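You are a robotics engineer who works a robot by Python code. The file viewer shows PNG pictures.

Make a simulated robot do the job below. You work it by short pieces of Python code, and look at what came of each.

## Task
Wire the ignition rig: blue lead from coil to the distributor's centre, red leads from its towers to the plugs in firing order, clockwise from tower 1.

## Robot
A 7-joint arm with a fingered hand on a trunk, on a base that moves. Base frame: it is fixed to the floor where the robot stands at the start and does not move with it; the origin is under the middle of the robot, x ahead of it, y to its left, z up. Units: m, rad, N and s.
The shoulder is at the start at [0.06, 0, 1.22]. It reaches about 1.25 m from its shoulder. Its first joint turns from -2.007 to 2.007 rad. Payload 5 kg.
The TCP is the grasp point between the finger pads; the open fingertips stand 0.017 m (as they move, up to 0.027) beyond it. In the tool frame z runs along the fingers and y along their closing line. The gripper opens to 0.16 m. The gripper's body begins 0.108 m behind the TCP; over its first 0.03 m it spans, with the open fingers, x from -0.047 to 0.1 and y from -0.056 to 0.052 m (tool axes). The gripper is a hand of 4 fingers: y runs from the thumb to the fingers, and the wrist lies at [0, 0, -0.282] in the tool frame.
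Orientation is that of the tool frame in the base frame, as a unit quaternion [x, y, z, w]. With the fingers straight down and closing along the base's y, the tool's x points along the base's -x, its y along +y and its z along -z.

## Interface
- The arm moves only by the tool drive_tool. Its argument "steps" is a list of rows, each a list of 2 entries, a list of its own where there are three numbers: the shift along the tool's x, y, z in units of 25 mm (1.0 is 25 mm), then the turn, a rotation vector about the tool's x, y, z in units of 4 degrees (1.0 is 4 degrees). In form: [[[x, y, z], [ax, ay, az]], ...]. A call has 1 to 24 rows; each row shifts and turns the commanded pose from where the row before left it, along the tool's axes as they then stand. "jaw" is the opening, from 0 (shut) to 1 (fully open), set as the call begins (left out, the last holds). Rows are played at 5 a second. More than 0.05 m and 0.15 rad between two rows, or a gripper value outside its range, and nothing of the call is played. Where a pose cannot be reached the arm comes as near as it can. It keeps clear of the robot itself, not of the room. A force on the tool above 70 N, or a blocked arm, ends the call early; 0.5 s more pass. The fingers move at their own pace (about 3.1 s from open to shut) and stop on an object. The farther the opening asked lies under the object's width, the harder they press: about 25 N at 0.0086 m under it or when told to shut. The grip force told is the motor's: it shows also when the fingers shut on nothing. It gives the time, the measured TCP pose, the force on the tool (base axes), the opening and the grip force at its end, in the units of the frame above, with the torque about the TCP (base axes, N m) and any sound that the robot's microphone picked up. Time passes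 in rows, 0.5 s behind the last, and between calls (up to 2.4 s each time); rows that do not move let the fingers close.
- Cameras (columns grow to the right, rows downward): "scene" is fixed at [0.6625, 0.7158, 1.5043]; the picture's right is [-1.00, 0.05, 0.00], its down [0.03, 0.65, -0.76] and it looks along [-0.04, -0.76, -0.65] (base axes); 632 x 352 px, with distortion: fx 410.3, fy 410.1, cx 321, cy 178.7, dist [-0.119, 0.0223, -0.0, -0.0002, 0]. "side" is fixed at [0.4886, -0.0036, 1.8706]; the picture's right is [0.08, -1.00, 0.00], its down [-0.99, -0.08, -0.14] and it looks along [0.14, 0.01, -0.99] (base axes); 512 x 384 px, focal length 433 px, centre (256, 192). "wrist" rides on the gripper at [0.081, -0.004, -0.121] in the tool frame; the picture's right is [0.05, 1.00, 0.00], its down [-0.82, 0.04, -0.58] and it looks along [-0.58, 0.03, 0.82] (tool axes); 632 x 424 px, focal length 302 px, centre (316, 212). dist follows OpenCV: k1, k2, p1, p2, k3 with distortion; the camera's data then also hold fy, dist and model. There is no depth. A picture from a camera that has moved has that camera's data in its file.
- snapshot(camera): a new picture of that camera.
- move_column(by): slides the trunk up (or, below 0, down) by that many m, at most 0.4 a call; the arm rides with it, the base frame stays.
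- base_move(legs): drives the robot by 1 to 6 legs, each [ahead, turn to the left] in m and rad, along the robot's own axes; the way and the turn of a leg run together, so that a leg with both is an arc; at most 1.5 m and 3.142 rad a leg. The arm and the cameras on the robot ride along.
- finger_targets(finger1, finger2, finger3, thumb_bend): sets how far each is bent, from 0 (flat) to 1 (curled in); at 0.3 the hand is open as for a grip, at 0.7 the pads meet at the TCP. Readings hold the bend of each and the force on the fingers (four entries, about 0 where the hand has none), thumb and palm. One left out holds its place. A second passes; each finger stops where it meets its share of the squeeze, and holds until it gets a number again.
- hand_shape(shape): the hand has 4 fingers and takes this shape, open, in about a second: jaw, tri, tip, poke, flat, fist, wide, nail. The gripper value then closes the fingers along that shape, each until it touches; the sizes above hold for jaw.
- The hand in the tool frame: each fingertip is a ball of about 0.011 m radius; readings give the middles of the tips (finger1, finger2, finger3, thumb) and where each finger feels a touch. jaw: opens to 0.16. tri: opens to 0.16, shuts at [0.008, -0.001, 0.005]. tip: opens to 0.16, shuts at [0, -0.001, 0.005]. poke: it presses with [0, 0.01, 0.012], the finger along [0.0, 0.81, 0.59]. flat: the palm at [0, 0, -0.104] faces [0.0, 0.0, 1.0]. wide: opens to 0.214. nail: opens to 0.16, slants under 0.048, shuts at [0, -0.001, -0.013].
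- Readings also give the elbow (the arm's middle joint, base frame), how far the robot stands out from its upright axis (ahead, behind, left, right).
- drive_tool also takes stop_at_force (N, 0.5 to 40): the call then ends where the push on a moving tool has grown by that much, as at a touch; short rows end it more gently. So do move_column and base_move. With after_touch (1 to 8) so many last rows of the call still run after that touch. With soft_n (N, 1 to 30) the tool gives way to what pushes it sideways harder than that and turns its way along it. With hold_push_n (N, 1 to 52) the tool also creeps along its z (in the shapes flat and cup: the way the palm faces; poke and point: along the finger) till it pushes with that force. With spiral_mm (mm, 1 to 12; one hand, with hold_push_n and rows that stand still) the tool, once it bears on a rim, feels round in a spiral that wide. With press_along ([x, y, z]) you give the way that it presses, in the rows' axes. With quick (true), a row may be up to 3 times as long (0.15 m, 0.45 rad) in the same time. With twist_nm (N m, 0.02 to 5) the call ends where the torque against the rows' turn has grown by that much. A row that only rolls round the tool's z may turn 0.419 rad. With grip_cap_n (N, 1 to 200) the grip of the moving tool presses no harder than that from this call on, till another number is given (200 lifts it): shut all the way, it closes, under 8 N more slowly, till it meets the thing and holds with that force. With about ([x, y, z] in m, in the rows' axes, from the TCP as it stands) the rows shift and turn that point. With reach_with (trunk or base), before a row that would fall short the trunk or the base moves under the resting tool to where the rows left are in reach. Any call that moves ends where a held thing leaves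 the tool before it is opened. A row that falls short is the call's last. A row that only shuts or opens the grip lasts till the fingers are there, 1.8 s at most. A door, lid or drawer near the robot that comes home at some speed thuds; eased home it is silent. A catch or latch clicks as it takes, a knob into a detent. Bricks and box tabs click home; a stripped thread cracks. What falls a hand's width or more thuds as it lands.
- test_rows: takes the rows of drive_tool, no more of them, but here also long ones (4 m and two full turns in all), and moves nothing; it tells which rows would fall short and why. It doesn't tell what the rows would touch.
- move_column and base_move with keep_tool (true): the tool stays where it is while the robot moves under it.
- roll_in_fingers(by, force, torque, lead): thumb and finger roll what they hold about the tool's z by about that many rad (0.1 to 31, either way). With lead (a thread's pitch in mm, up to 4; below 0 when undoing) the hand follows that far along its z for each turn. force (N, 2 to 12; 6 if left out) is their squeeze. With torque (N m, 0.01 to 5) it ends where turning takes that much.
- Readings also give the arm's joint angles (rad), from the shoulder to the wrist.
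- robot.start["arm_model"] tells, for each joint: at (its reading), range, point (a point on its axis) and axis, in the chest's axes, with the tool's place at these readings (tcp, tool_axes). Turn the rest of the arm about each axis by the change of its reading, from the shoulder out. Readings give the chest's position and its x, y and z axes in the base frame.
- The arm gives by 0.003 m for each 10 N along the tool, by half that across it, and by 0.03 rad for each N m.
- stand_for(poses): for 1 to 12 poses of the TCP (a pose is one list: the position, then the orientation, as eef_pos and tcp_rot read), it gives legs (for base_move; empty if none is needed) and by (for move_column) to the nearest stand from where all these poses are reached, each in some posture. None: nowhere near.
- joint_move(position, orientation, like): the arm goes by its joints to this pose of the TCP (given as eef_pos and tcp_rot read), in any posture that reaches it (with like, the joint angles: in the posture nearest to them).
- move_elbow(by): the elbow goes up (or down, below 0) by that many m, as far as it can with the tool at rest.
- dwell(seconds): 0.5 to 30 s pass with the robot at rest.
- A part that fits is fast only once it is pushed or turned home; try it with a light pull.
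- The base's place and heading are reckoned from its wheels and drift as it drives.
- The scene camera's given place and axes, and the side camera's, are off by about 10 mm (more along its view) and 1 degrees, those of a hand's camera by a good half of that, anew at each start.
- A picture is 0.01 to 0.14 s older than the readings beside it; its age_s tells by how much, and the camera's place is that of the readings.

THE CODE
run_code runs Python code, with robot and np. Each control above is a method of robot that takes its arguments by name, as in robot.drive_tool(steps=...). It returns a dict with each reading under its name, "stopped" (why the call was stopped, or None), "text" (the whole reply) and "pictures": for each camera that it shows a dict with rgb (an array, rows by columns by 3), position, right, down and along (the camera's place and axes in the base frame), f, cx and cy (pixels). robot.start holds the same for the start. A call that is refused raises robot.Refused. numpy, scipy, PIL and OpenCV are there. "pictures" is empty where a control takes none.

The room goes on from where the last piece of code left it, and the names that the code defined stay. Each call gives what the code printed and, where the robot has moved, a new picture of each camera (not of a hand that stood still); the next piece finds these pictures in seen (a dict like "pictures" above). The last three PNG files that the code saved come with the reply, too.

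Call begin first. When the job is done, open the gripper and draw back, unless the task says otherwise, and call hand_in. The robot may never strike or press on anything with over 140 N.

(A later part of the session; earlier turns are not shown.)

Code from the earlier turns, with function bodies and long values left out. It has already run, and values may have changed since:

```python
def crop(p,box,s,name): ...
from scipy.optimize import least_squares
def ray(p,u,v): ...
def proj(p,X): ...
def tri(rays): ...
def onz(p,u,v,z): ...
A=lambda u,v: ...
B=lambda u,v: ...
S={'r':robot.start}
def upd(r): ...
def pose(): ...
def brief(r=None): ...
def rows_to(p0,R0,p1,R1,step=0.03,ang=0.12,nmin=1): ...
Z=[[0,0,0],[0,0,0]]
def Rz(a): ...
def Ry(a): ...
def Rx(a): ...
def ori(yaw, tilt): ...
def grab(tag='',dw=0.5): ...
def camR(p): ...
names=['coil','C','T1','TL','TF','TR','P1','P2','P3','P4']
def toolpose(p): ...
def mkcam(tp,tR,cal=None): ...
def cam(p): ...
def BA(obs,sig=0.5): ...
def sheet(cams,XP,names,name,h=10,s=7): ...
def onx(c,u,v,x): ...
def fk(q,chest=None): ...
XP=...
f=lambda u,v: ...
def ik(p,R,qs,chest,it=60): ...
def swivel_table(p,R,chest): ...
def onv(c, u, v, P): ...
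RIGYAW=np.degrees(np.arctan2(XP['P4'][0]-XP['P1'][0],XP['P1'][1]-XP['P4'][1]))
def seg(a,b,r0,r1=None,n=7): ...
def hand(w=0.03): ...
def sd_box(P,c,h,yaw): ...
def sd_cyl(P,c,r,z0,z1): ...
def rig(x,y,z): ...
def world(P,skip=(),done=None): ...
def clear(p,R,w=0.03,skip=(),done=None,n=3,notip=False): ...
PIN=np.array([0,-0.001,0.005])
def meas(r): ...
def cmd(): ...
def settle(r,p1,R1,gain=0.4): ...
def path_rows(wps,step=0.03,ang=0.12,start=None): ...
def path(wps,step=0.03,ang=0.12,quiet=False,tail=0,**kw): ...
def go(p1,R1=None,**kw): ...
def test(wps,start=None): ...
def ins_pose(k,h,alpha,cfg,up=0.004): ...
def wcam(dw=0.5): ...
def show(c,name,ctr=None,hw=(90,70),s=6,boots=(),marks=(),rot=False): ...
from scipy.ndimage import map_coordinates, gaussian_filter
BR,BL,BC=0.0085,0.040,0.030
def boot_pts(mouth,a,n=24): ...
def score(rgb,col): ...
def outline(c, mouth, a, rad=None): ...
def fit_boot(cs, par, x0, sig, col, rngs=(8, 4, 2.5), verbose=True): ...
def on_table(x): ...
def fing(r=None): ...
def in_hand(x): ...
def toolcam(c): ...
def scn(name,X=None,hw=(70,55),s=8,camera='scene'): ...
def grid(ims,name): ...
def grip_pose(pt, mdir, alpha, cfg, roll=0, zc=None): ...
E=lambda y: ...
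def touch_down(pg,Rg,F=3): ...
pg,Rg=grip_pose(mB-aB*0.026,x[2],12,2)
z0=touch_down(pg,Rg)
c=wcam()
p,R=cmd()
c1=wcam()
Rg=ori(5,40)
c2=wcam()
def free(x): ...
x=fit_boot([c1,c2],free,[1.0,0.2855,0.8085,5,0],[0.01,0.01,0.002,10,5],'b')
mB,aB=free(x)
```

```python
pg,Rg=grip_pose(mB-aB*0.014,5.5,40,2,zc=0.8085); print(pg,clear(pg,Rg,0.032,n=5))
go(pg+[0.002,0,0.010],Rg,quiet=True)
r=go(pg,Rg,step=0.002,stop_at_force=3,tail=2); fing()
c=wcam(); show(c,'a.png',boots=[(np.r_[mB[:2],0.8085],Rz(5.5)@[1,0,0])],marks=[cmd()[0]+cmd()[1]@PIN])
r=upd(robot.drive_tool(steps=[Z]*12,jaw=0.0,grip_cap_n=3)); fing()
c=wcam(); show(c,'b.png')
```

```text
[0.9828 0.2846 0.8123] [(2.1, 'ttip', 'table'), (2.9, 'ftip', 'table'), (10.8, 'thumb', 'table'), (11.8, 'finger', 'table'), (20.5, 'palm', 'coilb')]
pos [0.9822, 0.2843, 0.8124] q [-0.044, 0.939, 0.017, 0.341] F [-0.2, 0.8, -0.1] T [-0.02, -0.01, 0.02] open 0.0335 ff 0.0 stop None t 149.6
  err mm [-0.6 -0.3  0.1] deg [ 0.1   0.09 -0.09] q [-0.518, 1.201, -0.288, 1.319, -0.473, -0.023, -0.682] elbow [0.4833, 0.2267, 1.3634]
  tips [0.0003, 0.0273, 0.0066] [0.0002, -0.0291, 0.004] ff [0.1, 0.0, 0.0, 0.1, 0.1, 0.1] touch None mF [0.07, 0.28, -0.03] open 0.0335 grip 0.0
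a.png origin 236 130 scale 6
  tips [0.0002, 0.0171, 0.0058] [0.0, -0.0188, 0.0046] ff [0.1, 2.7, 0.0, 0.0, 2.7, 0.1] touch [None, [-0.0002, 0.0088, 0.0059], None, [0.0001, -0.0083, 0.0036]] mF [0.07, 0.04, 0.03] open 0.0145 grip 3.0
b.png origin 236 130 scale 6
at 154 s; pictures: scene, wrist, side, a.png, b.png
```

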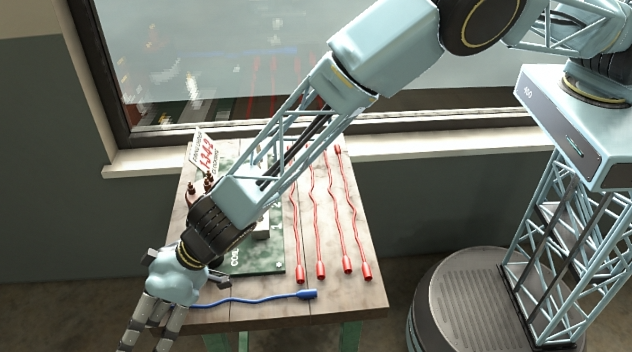

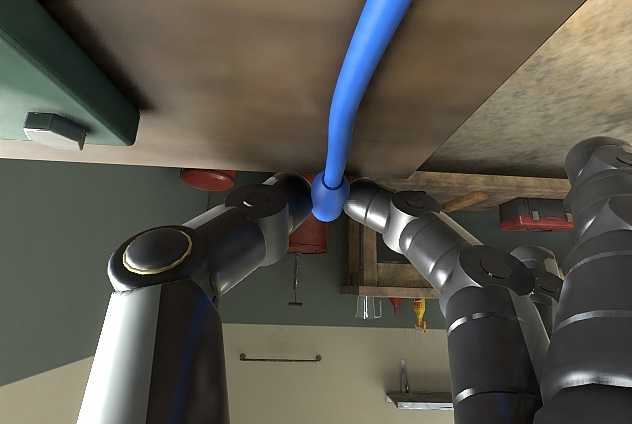

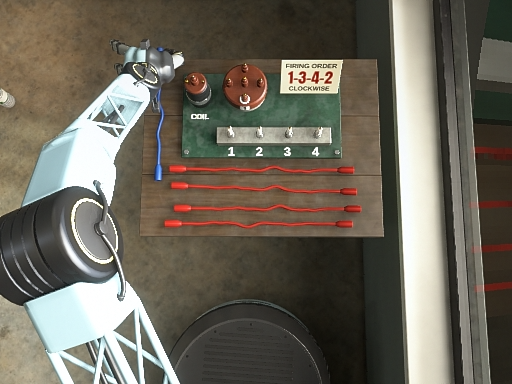

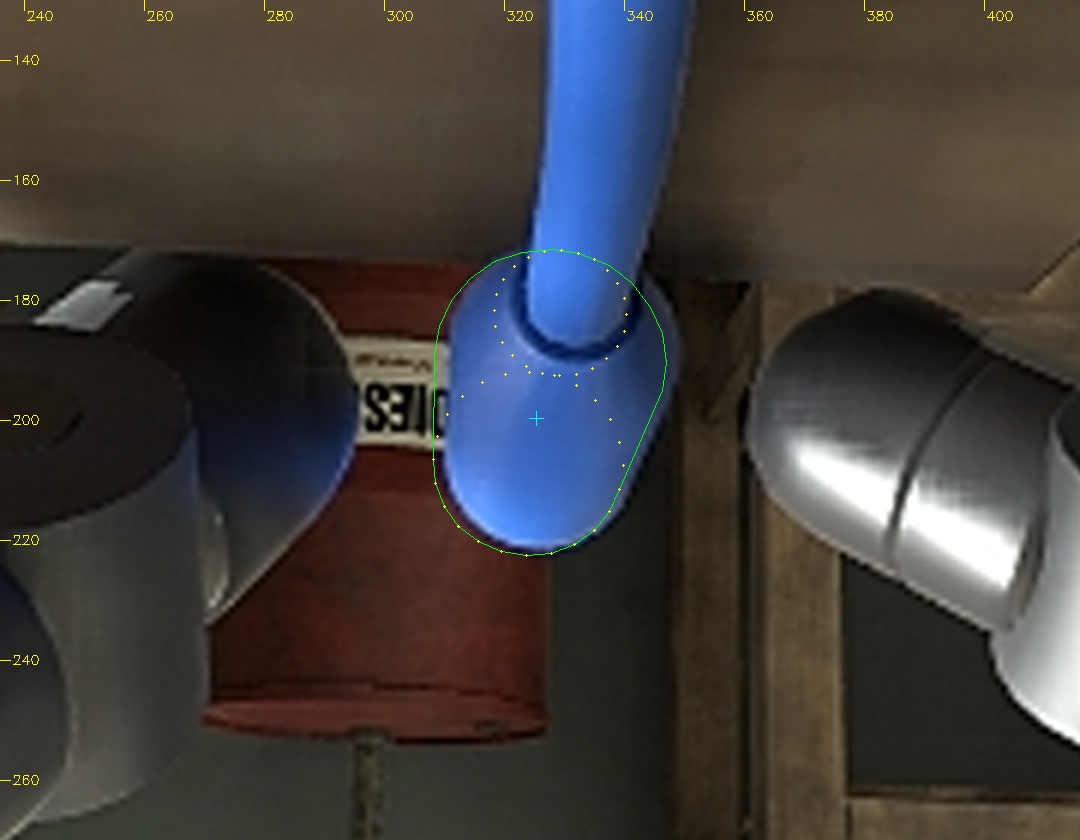

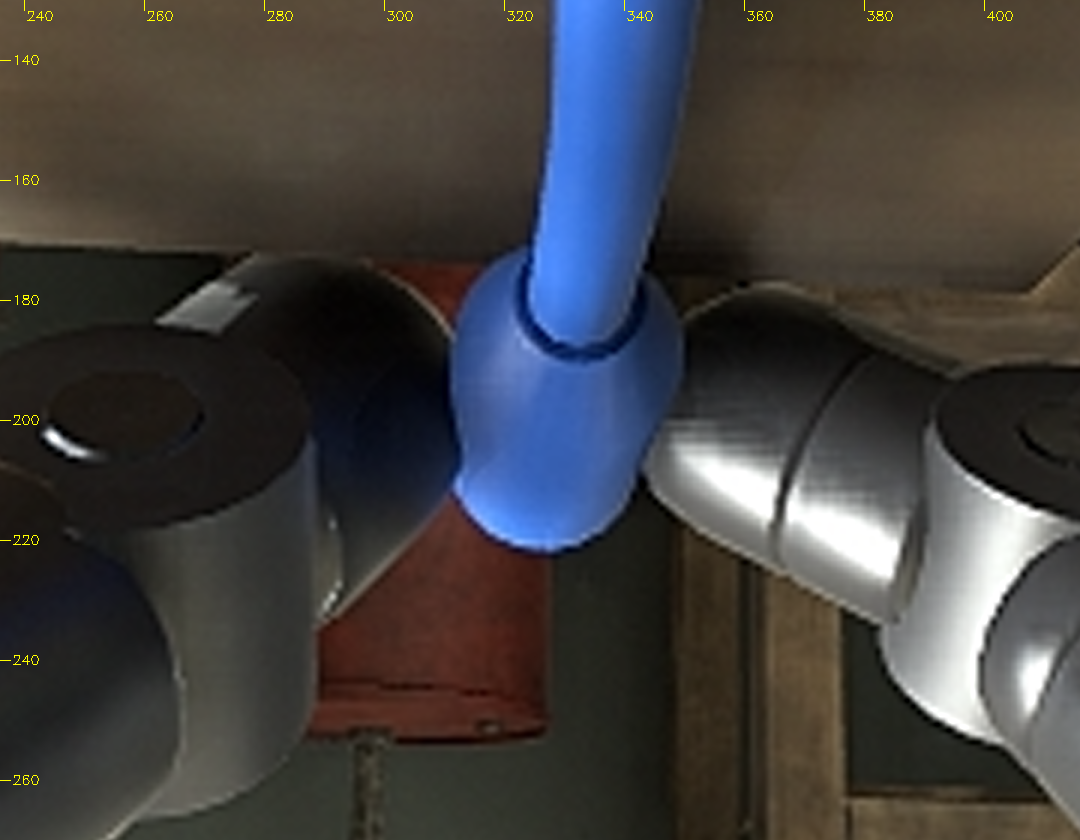

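```python
def neck(c,mouth,a,rad=None):
    a=a/np.linalg.norm(a); n0=mouth-a*BL; v=c['position']-n0; vp=v-a*(v@a); e1=vp/np.linalg.norm(vp); e2=np.cross(a,e1)
    t=np.linspace(-1.2,1.2,11); N=np.outer(np.cos(t),e1)+np.outer(np.sin(t),e2); X=n0+N*0.0040
    nn=np.cross(np.cross(a,N),c['position']-X); nn/=np.linalg.norm(nn,axis=1)[:,None]; nn*=np.sign((nn*(N+a)).sum(1))[:,None]
    return X,nn
def fit_boot(cs,par,x0,sig,col,rngs=(8,4,2.5),verbose=True,mask=None,useneck=True):
    if isinstance(cs,dict): cs=[cs]
    SC=[gaussian_filter(score(c['rgb'],col),0.6) for c in cs]; GR=[gaussian_filter(np.log(c['rgb'].astype(float).sum(2)+40),0.5) for c in cs]
    x=np.array(x0,float); x0=x.copy(); sig=np.array(sig,float)
    def nrm(c,Pn,Nn):
        uv=proj(c,Pn); n=proj(c,Pn+Nn*1e-4)-uv; return uv,n/np.linalg.norm(n,axis=1)[:,None]
    for rng in rngs:
        E=[];N=[]
        for c,sc,gr in zip(cs,SC,GR):
            Pn,Nn=outline(c,*par(x)); uv,n=nrm(c,Pn,Nn)
            t=np.arange(-rng-1,rng+1.01,0.25); Q=uv[:,None]+t[None,:,None]*n[:,None]
            prof=map_coordinates(sc,[Q[...,1]-0.5,Q[...,0]-0.5],order=1,mode='nearest')
            g=prof[:,:-8]-prof[:,8:]; j=g.argmax(1); gm=g.max(1)
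            ok=(gm>0.12)&(j>0)&(j<g.shape[1]-1)
            if mask is not None: ok&=mask(c,Pn,uv)
            E.append((uv+t[4:-4][j][:,None]*n,n,ok))
            uv,n=nrm(c,*neck(c,*par(x))); t=np.arange(-rng-2,rng+2.01,0.25); Q=uv[:,None]+t[None,:,None]*n[:,None]
            prof=map_coordinates(gr,[Q[...,1]-0.5,Q[...,0]-0.5],order=3,mode='nearest')
            g=np.minimum(prof[:,:-16],prof[:,16:])-prof[:,8:-8]; j=g.argmax(1)
            N.append((uv+t[8:-8][j][:,None]*n,n,(g.max(1)>0.08)&(j>0)&(j<g.shape[1]-1)&useneck))
        def res(x):
            r=[(x-x0)/sig]
            for c,(e,n,ok),(e2,n2,ok2) in zip(cs,E,N):
                r.append(((proj(c,outline(c,*par(x))[0])-e)*n).sum(1)[ok]/0.5)
                r.append(((proj(c,neck(c,*par(x))[0])-e2)*n2).sum(1)[ok2]/0.5)
            return np.concatenate(r)
        s=least_squares(res,x,loss='soft_l1',x_scale=sig); x=s.x
    rr=s.fun[len(x):]*0.5
    if verbose: print('fit',x,'n',[int(e[2].sum()) for e in E],[int(e[2].sum()) for e in N],'med px',np.median(np.abs(rr)).round(2) if len(rr) else None)
    return x
def notfinger(c,Pn,uv):
    # drop outline points hidden by the fingertips (tool-frame camera)
    ok=np.ones(len(Pn),bool); o=c['position']; tips=S['r']['fingertips']
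    for T,dj,rr in((np.array(tips[1]),np.array([0,.0185,-.017]),.0115),(np.array(tips[3]),np.array([0,-.013,-.019]),.0135)):
        for s in (0,.3,.6,1):
            X=T+dj*s; d=Pn-o; L=np.linalg.norm(d,axis=1); d=d/L[:,None]; tt=np.minimum((X-o)@d.T,L)
            ok&=np.linalg.norm(o+d*tt[:,None]-X,axis=1)>rr
    return ok
def handfit(x0,col,name='a.png',c=None,rngs=(6,4,2.5),sig=(0.0015,0.003,0.002,10,6),**kw):
    c=c or wcam(); t=toolcam(c)
    x=fit_boot(t,in_hand,x0,sig,col,rngs=rngs,mask=notfinger,**kw); S['xh']=x
    if name: show(t,name,boots=[in_hand(x)])
    return x
def squeeze(Fs):
    for F in Fs:
        r=upd(robot.drive_tool(steps=[Z]*5,grip_cap_n=F))
    fing()
x=fit_boot([c1,c2],free,[1.0,0.2855,0.8085,5,0],[0.01,0.01,0.002,10,5],'b')
squeeze((6,10,15,20))
p,R=cmd()
r=go(p+[0,0,0.02],R,step=0.005); r=go(p+[-0.02,0,0.07],R,step=0.01); fing()
xh=handfit([0,0,0.014,40,0],'b')
```

```text
fit [ 1.0007  0.2852  0.808   4.5781 -1.203 ] n [32, 32] [11, 9] med px 0.24
  tips [0.0003, 0.015, 0.0062] [-0.0004, -0.0169, 0.0035] ff [0.0, 17.8, 0.0, 0.1, 18.0, 0.0] touch [None, [-0.0004, 0.0082, 0.0051], None, [0.0005, -0.0088, 0.0039]] mF [0.36, -0.14, 0.12] open 0.0124 grip 20.3
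pos [0.9823, 0.2825, 0.8327] q [-0.044, 0.939, 0.017, 0.341] F [-0.7, -0.2, -0.1] T [-0.03, 0.0, -0.02] open 0.0124 ff 20.1 stop None t 160.0
  err mm [-0.2 -2.   0.3] deg [ 0.06  0.05 -0.06] q [-0.511, 1.168, -0.274, 1.337, -0.483, -0.007, -0.691] elbow [0.4826, 0.222, 1.3772]
  >> ['touch: [-, [-0.0002, 0.008, 0.0061], -, [0.0004, -0.0083, 0.004]]']
pos [0.9627, 0.2855, 0.8837] q [-0.044, 0.939, 0.017, 0.341] F [-0.3, 0.4, -0.4] T [-0.01, 0.0, -0.01] open 0.0124 ff 20.0 stop None t 161.7
  err mm [0.2 1.  1.3] deg [ 0.06  0.05 -0.06] q [-0.534, 1.063, -0.279, 1.438, -0.49, -0.002, -0.695] elbow [0.455, 0.2217, 1.4275]
  >> ['touch: [-, [-0.0005, 0.0079, 0.0062], -, [-0.0002, -0.0085, 0.0046]]']
  tips [0.0003, 0.015, 0.0062] [-0.0004, -0.0169, 0.0035] ff [0.0, 17.9, 0.0, 0.0, 17.9, 0.0] touch [None, [-0.0005, 0.0079, 0.0062], None, [-0.0002, -0.0085, 0.0046]] mF None open 0.0124 grip 20.0
fit [-0.0004  0.0005  0.0124 35.4907 -1.7248] n [16] [11] med px 0.27
a.png origin 236 130 scale 6
at 162 s; pictures: scene, wrist, side, a.png
```

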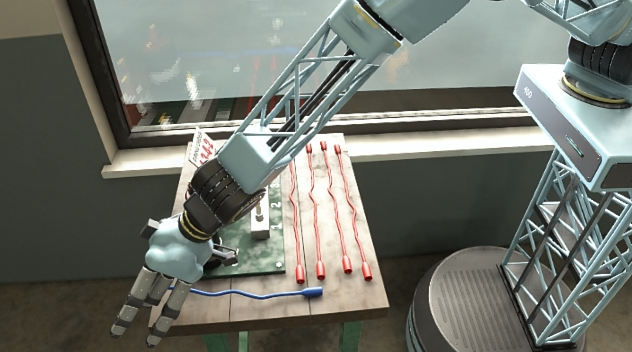

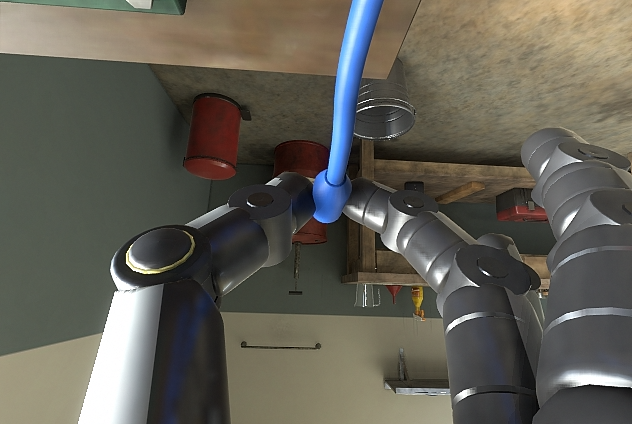

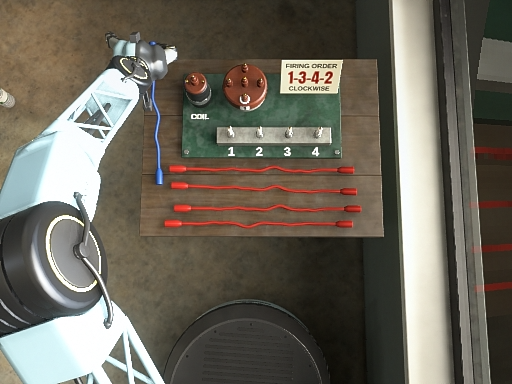

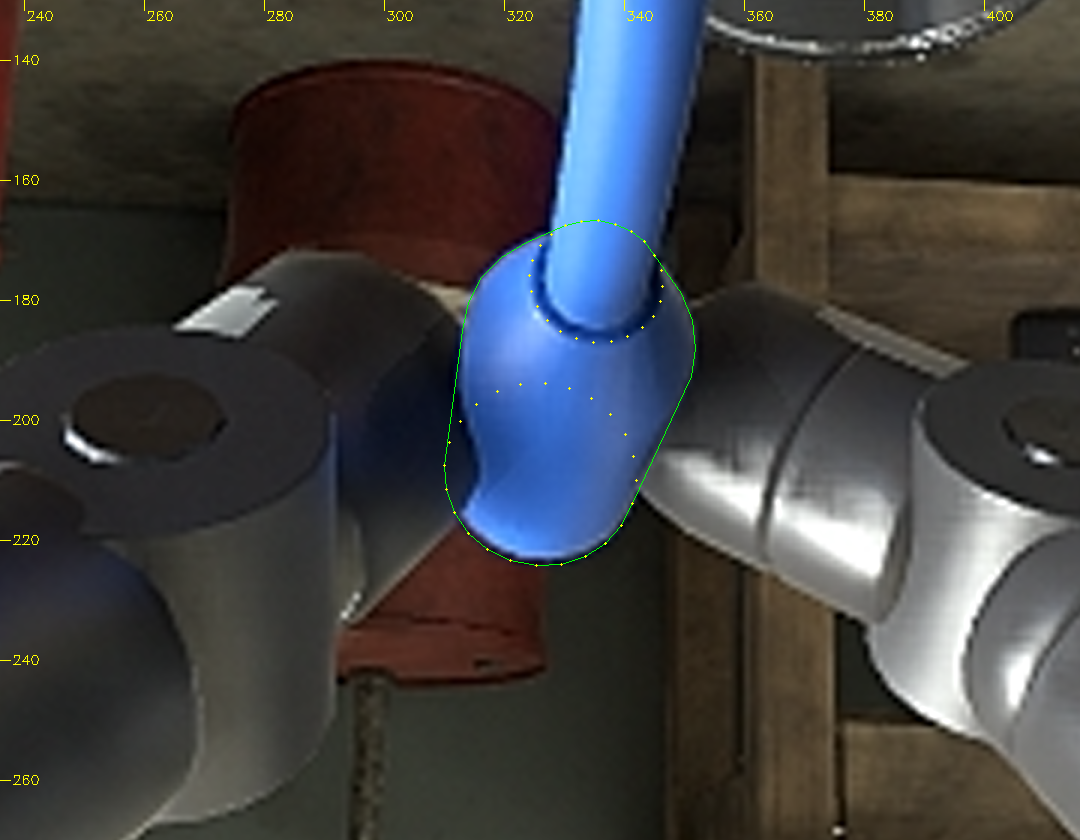

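```python
W=[([0.92,0.28,0.93],ori(20,5)),([0.89,0.26,0.98],ori(60,-28)),([0.874,0.20,0.995],ori(100,-54))]
test(W)
r=path(W[:1],step=0.015,ang=0.07); fing(); xh=handfit(xh,'b',None)
r=path(W[1:2],step=0.015,ang=0.07); fing(); xh=handfit(xh,'b')
```

```text
8 would fall short: row 5 (row 5: the arm is stretched; short by 0.007 m and 0.105 rad; another posture of the arm reaches the last pose; with reach_with the robot looks for a place from which the rows are in reach)
fingertips at the last pose, as now bent (base frame): [[0.784, 0.164, 1.017], [0.859, 0.193, 0.991], [0.778, 0.197, 0.968], [0.891, 0.201, 0.993]]
pos [0.9183, 0.2804, 0.9287] q [-0.173, 0.984, 0.007, 0.042] F [0.0, 0.7, -0.5] T [-0.03, -0.03, -0.02] open 0.0124 ff 20.4 stop None t 164.6
  err mm [-1.7  0.4 -1.3] deg [-0.08  0.1  -0.06] q [-0.126, 1.127, 0.412, 1.025, -0.443, 0.981, -1.382] elbow [0.522, 0.0763, 1.3994]
  >> ['touch: [-, [0.0003, 0.0079, 0.005], -, [0.0001, -0.0076, 0.0046]]']
  tips [0.0003, 0.015, 0.0062] [-0.0004, -0.0169, 0.0035] ff [0.0, 18.0, 0.1, 0.1, 17.9, 0.0] touch [None, [0.0003, 0.0079, 0.005], None, [0.0001, -0.0076, 0.0046]] mF None open 0.0124 grip 20.4
fit [-0.0005  0.0003  0.0095 32.2768 -1.3347] n [16] [6] med px 0.24
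pos [0.8929, 0.264, 0.9733] q [-0.449, 0.869, -0.105, -0.177] F [0.7, -0.7, -0.1] T [0.03, -0.03, -0.04] open 0.0124 ff 19.2 stop None t 168.1
  err mm [ 2.9  4.  -6.7] deg [ 2.88 -3.44 -5.01] q [-0.349, 1.47, 0.358, 0.197, -0.592, 1.829, -2.128] elbow [0.5249, 0.1833, 1.2334]
  >> ['touch: [-, [0.0001, 0.008, 0.0045], -, [0.0004, -0.0079, 0.0038]]', 'out of reach, approached as far as the arm can: row 12 (row 12: the arm is stretched; short by 0.003 m and 0.052 rad)']
  tips [0.0003, 0.015, 0.0062] [-0.0004, -0.0169, 0.0035] ff [0.1, 17.9, 0.0, 0.1, 17.8, 0.1] touch [None, [0.0001, 0.008, 0.0045], None, [0.0004, -0.0079, 0.0038]] mF None open 0.0124 grip 19.2
fit [ 0.0006  0.0006  0.0118 28.7574 -1.5704] n [15] [3] med px 0.32
a.png origin 236 130 scale 6
at 169 s; pictures: scene, wrist, side, a.png
```

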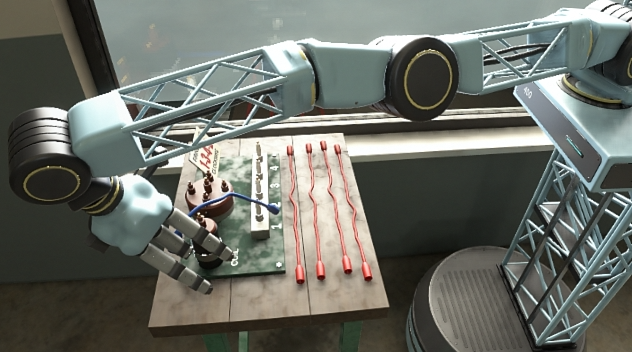

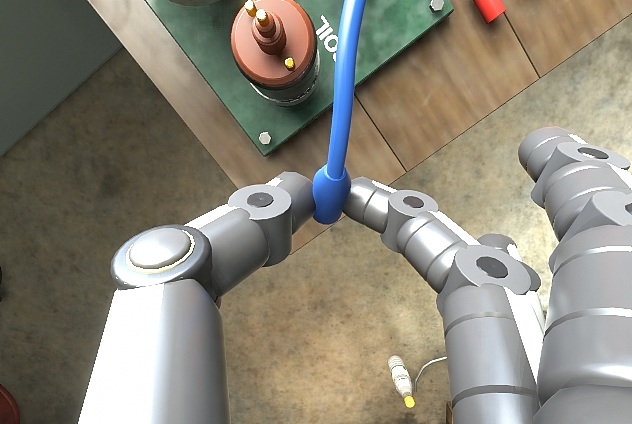

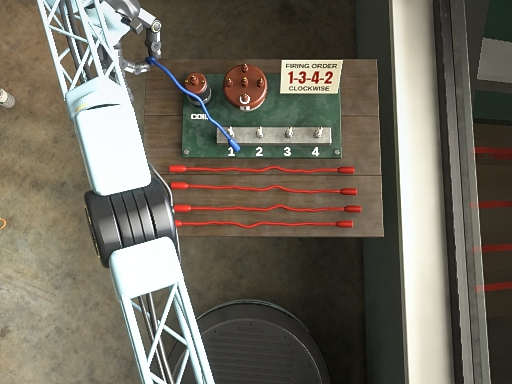

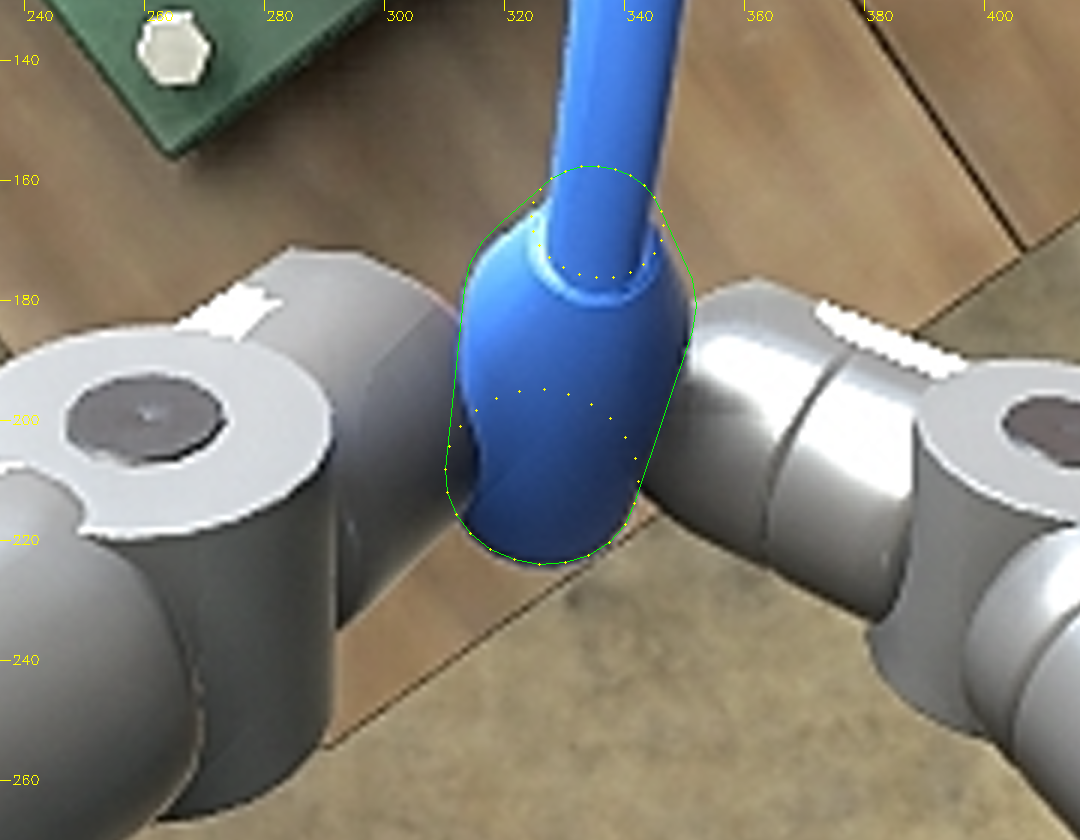

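```python
import inspect
def fit_boot(cs,par,x0,sig,col,rngs=(8,4,2.5),verbose=True,mask=None,useneck=True,pol=0):
    if isinstance(cs,dict): cs=[cs]
    SC=[gaussian_filter(score(c['rgb'],col),0.6) for c in cs]; GR=[gaussian_filter(np.log(c['rgb'].astype(float).sum(2)+40),0.5) for c in cs]
    x=np.array(x0,float); x0=x.copy(); sig=np.array(sig,float)
    def nrm(c,Pn,Nn):
        uv=proj(c,Pn); n=proj(c,Pn+Nn*1e-4)-uv; return uv,n/np.linalg.norm(n,axis=1)[:,None]
    for rng in rngs:
        E=[];N=[]
        for c,sc,gr in zip(cs,SC,GR):
            Pn,Nn=outline(c,*par(x)); uv,n=nrm(c,Pn,Nn)
            t=np.arange(-rng-1,rng+1.01,0.25); Q=uv[:,None]+t[None,:,None]*n[:,None]
            prof=map_coordinates(sc,[Q[...,1]-0.5,Q[...,0]-0.5],order=1,mode='nearest')
            g=prof[:,:-8]-prof[:,8:]; j=g.argmax(1); gm=g.max(1)
            ok=(gm>0.12)&(j>0)&(j<g.shape[1]-1)
            if mask is not None: ok&=mask(c,Pn,uv)
            E.append((uv+t[4:-4][j][:,None]*n,n,ok))
            uv,n=nrm(c,*neck(c,*par(x))); t=np.arange(-rng-2,rng+2.01,0.25); Q=uv[:,None]+t[None,:,None]*n[:,None]
            prof=map_coordinates(gr,[Q[...,1]-0.5,Q[...,0]-0.5],order=3,mode='nearest')
            gd=np.minimum(prof[:,:-16],prof[:,16:])-prof[:,8:-8]; gb=prof[:,8:-8]-np.maximum(prof[:,:-16],prof[:,16:])
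            g=gd if (pol<0 or (pol==0 and np.median(gd.max(1))>np.median(gb.max(1)))) else gb
            j=g.argmax(1)
            N.append((uv+t[8:-8][j][:,None]*n,n,(g.max(1)>0.04)&(j>0)&(j<g.shape[1]-1)&useneck))
        def res(x):
            r=[(x-x0)/sig]
            for c,(e,n,ok),(e2,n2,ok2) in zip(cs,E,N):
                r.append(((proj(c,outline(c,*par(x))[0])-e)*n).sum(1)[ok]/0.5)
                r.append(((proj(c,neck(c,*par(x))[0])-e2)*n2).sum(1)[ok2]/0.5)
            return np.concatenate(r)
        s=least_squares(res,x,loss='soft_l1',x_scale=sig); x=s.x
    rr=s.fun[len(x):]*0.5
    if verbose: print('fit',x,'n',[int(e[2].sum()) for e in E],[int(e[2].sum()) for e in N],'med px',np.median(np.abs(rr)).round(2) if len(rr) else None)
    return x
def reach(wps,start=None):
    rows,_,_=path_rows(wps,0.12,0.35,start); t=robot.test_rows(steps=rows)['text'].split('\n')[0]
    ok=t.startswith('every row'); 
    if not ok: print('REACH:',t)
    return ok
SIGH=(0.001,0.003,0.0007,10,6)
xh=handfit([-0.0004,0.0005,0.0128,32,-1.5],'b','a.png',sig=SIGH)
W=[([0.87,0.25,0.985],ori(80,-32)),([0.865,0.22,0.995],ori(105,-58))]
if reach(W):
    r=path(W,step=0.015,ang=0.06); fing(); xh=handfit(xh,'b','b.png',sig=SIGH)
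```

```text
fit [ 0.0006  0.0005  0.013  31.3329 -1.644 ] n [14] [11] med px 0.06
a.png origin 236 130 scale 6
pos [0.8666, 0.2196, 0.9972] q [0.693, -0.533, 0.384, 0.298] F [0.4, -0.2, -0.1] T [0.02, -0.04, 0.01] open 0.0122 ff 20.3 stop None t 175.7
  err mm [ 1.6 -0.4  2.2] deg [-0.19  0.17 -0.25] q [-0.463, 1.159, 0.168, 1.051, -1.098, 1.522, -2.426] elbow [0.4812, 0.2161, 1.382]
  >> ['touch: [-, [0.0004, 0.0084, 0.0045], -, [-0.0001, -0.0084, 0.0045]]']
  tips [-0.0005, 0.0146, 0.0062] [0.0003, -0.0176, 0.0046] ff [0.0, 18.6, 0.0, 0.1, 18.8, 0.1] touch [None, [0.0004, 0.0084, 0.0045], None, [-0.0001, -0.0084, 0.0045]] mF None open 0.0122 grip 20.3
fit [ 0.0004  0.0005  0.0145  7.8216 -0.9626] n [17] [11] med px 0.17
b.png origin 236 130 scale 6
at 176 s; pictures: scene, wrist, side, a.png, b.png
```

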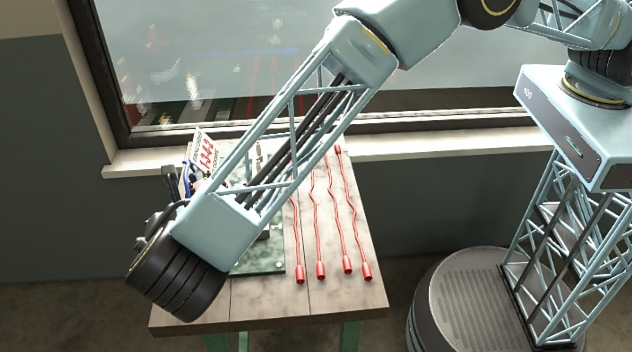

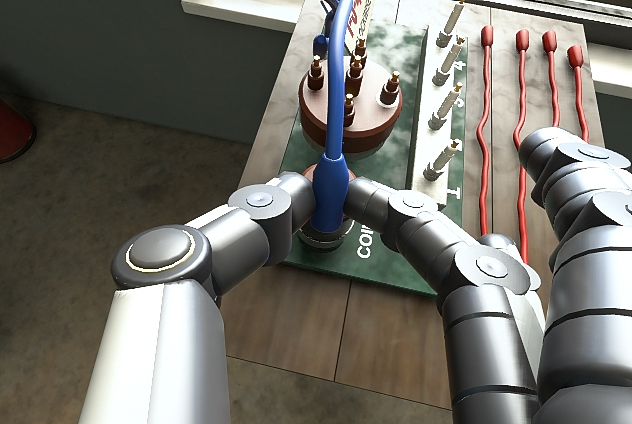

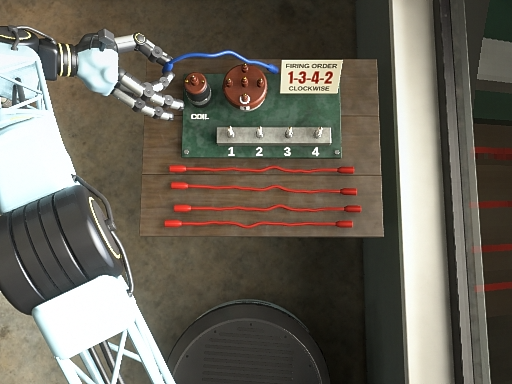

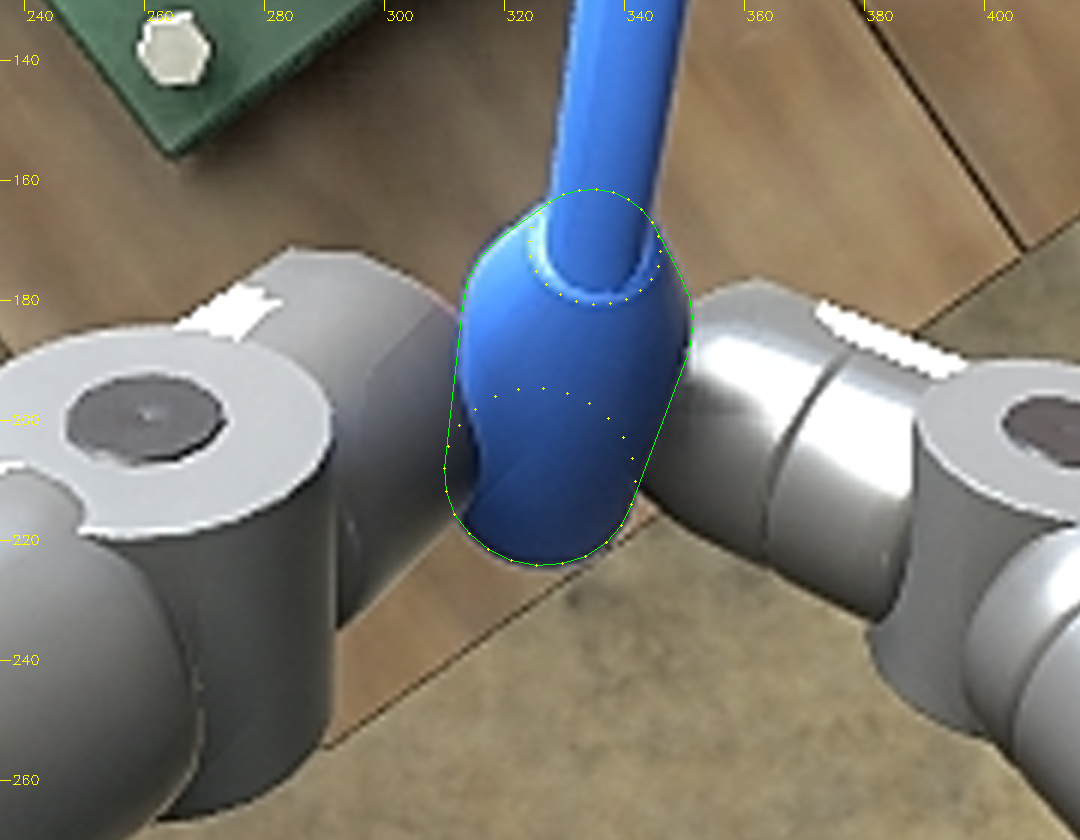

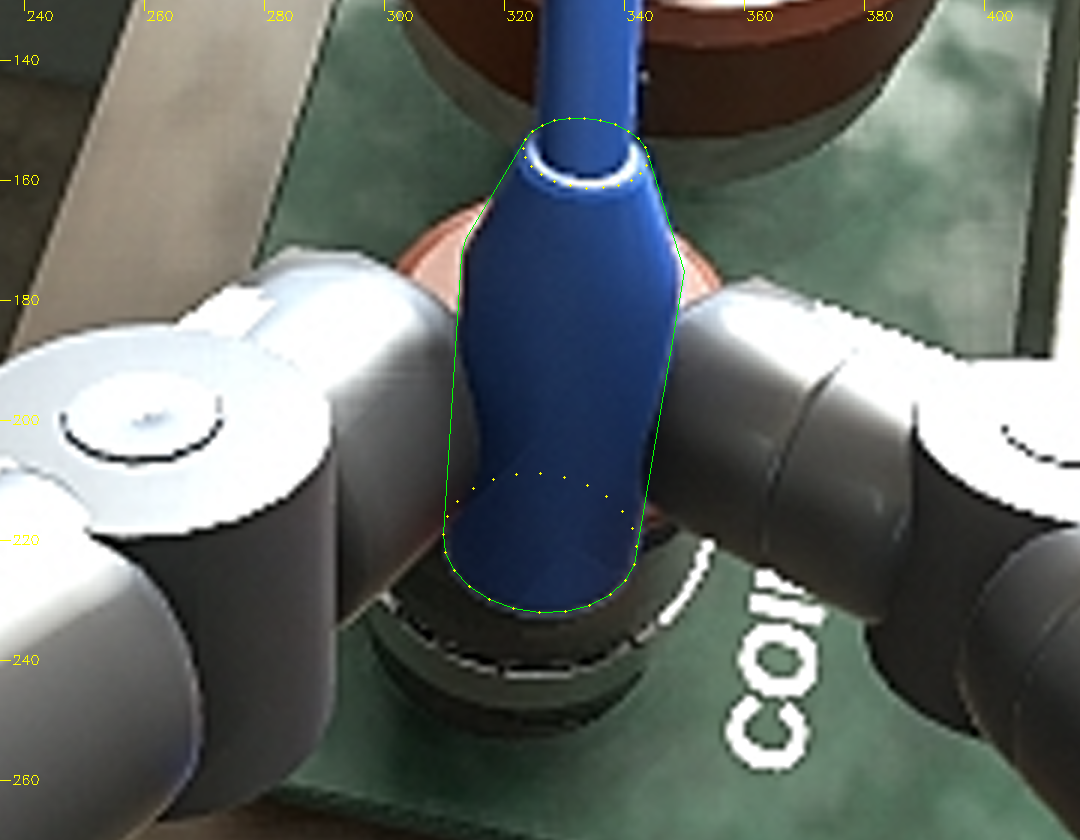

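```python
for i in range(2):
    c=wcam(2.0); xh=handfit(xh,'b',None,c=c,sig=SIGH); print(S['r']['mean force'],S['r']['ft_torque'])
def boot_world(xh):
    p,R=cmd(); m,a=in_hand(xh); return p+R@m,R@a
print(boot_world(xh))
sd=robot.snapshot(camera='side')['pictures']['side']; crop(sd,(110,20,350,170),5,'a.png')
sc=robot.snapshot(camera='scene')['pictures']['scene']; crop(sc,(120,110,290,260),6,'b.png')
show(c,'c.png',ctr=(350,70),hw=(110,70),s=5,marks=[XP[k] for k in names])
```

```text
fit [ 0.0005  0.0005  0.0154 -1.5803 -0.0052] n [17] [11] med px 0.17
[-0.07, -0.06, -0.28] [0.03, 0.01, -0.01]
fit [ 0.0009  0.0006  0.0157 -1.955  -0.1098] n [16] [11] med px 0.2
[-0.05, 0.07, -0.38] [0.02, 0.02, -0.04]
(array([0.8641, 0.2233, 0.9797]), array([-0.1427,  0.5391, -0.83  ]))
c.png origin 240 0 scale 5
at 183 s; pictures: scene, wrist, side, a.png, b.png, c.png
```

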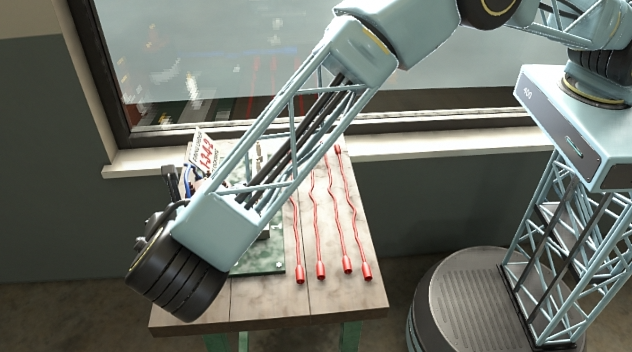

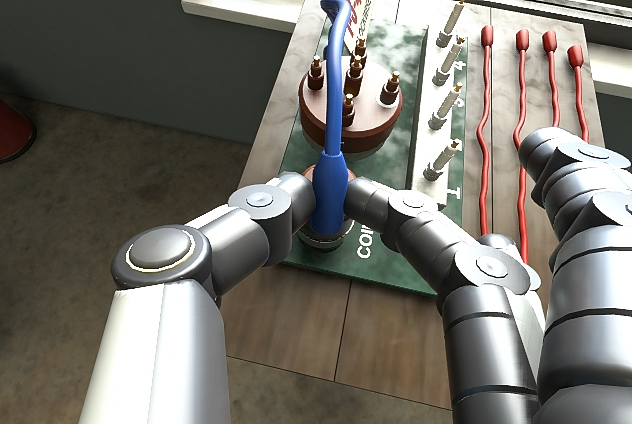

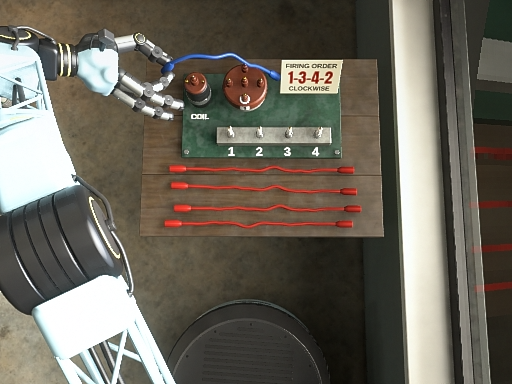

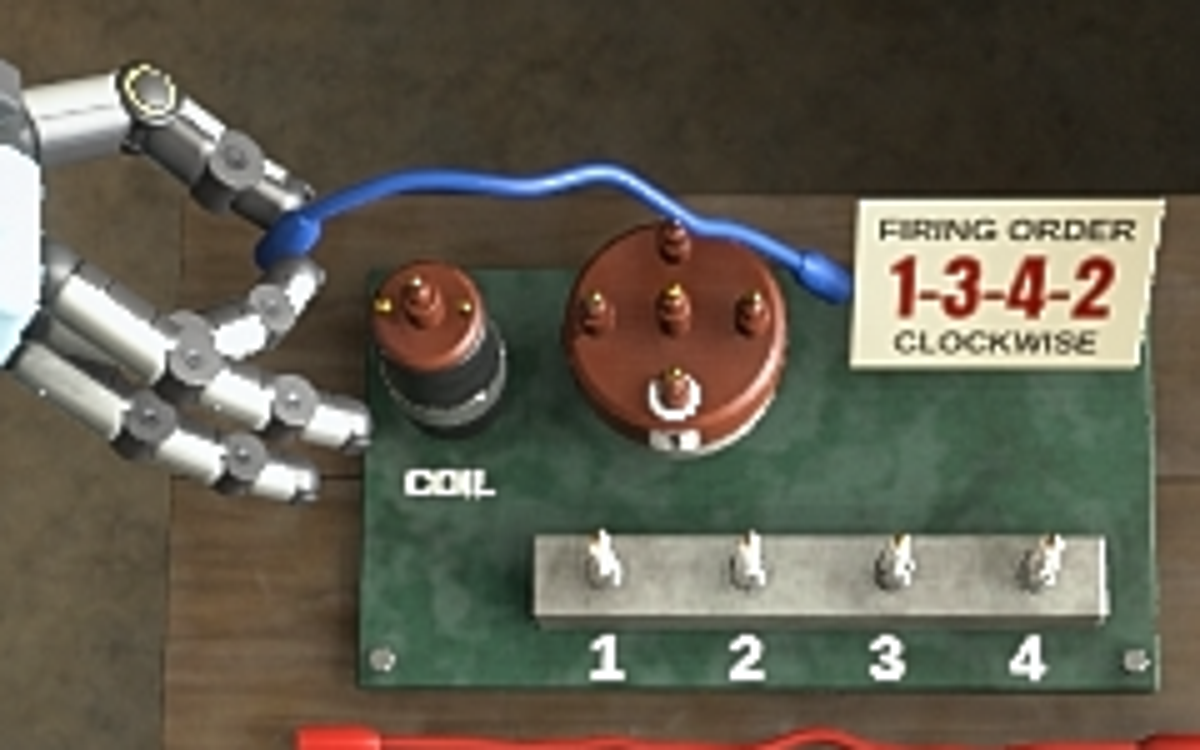

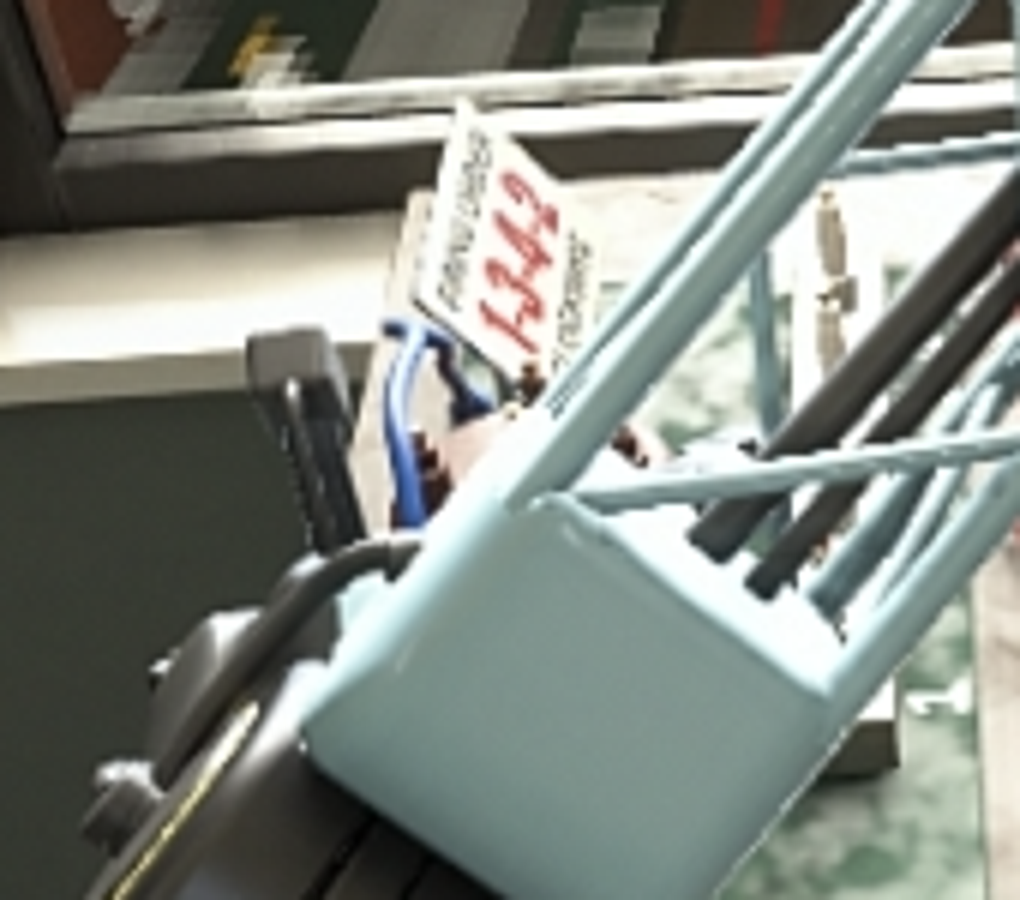

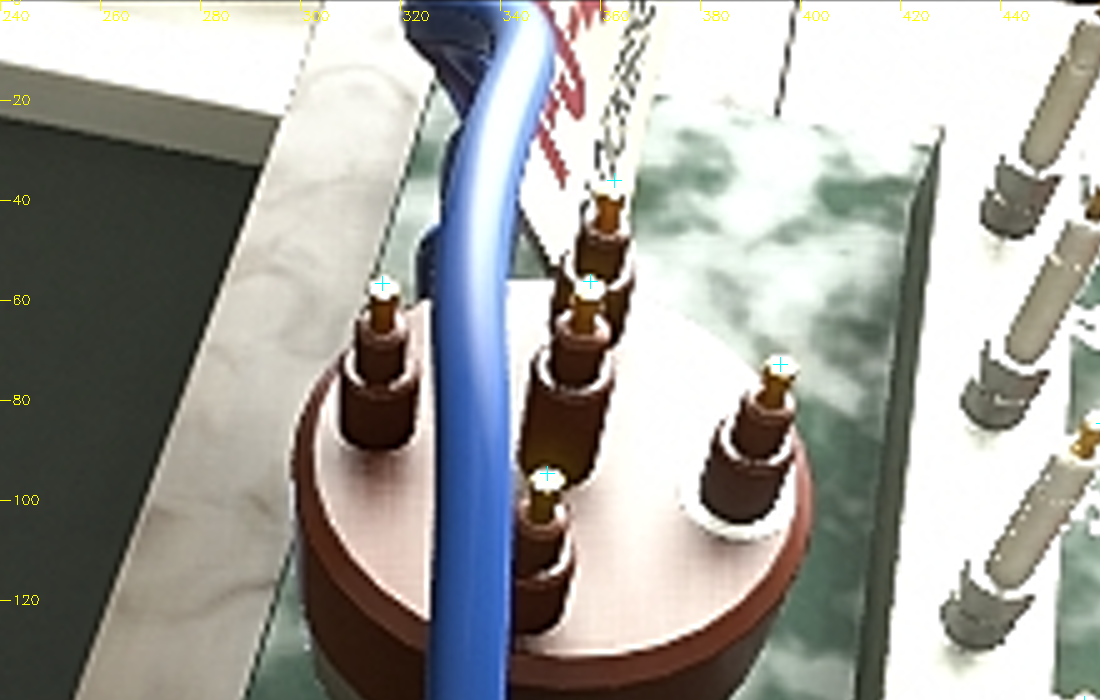

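```python
def status(k,col,name='a.png',dw=0.5,sig=None,rngs=(8,4,2.5)):
    c=wcam(dw); xh=handfit(S['xh'],col,None,c=c,sig=sig or SIGH,rngs=rngs); m,a=boot_world(xh)
    lean=np.degrees(np.arccos(-a[2]))
    print('mouth-post mm',((m-XP[k])*1000).round(1),'axis',a.round(2),'lean',lean.round(1),'F',S['r'].get('mean force'),'open',S['r']['opening'])
    if name: show(c,name,ctr=(326,210),hw=(100,80),s=5,boots=[(m,a)],marks=[XP[k]])
    S['c']=c
    return m,a
def place(k,R,dz,xh=None):
    m,a=in_hand(S['xh'] if xh is None else xh); return XP[k]+[0,0,dz]-R@m
R=ori(105,-68)
p=place('coil',R,0.018); print(p,clear(p,R,0.016))
if reach([(p,R)]):
    go(p,R,step=0.008,ang=0.04); m,a=status('coil','b',dw=1.5); m,a=status('coil','b',dw=1.5)
scn('b.png',XP['C']+[0,0.05,0],hw=(110,60),s=5,camera='side');
```

```text
[0.8749 0.1665 0.9804] [(23.3, 'ttip', 'coil'), (23.7, 'ftip', 'coil'), (36.0, 'thumb', 'coil')]
pos [0.8747, 0.1669, 0.9797] q [0.657, -0.506, 0.444, 0.339] F [-0.1, -0.4, -0.9] T [0.01, -0.01, 0.04] open 0.0123 ff 19.7 stop None t 184.9
  err mm [-0.2  0.4 -0.7] deg [ 0.12 -0.2  -0.05] q [-0.473, 1.204, 0.073, 1.091, -1.183, 1.527, -2.37] elbow [0.4848, 0.2215, 1.3586]
  >> ['touch: [-, [0.0003, 0.0077, 0.0051], -, [0.0002, -0.0079, 0.0047]]']
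fit [ 0.0013  0.0006  0.0158 -2.277  -0.0542] n [16] [11] med px 0.22
mouth-post mm [-0.  -0.  17.5] axis [-0.1   0.4  -0.91] lean 24.3 F [-0.17, 0.0, -0.36] open 0.0123
a.png origin 226 130 scale 5
fit [ 0.0013  0.0006  0.0159 -2.4029 -0.0432] n [16] [11] med px 0.21
mouth-post mm [-0.1 -0.  17.5] axis [-0.1   0.4  -0.91] lean 24.4 F [0.23, 0.07, -0.36] open 0.0123
a.png origin 226 130 scale 5
at 188 s; pictures: scene, wrist, side, a.png, b.png
```

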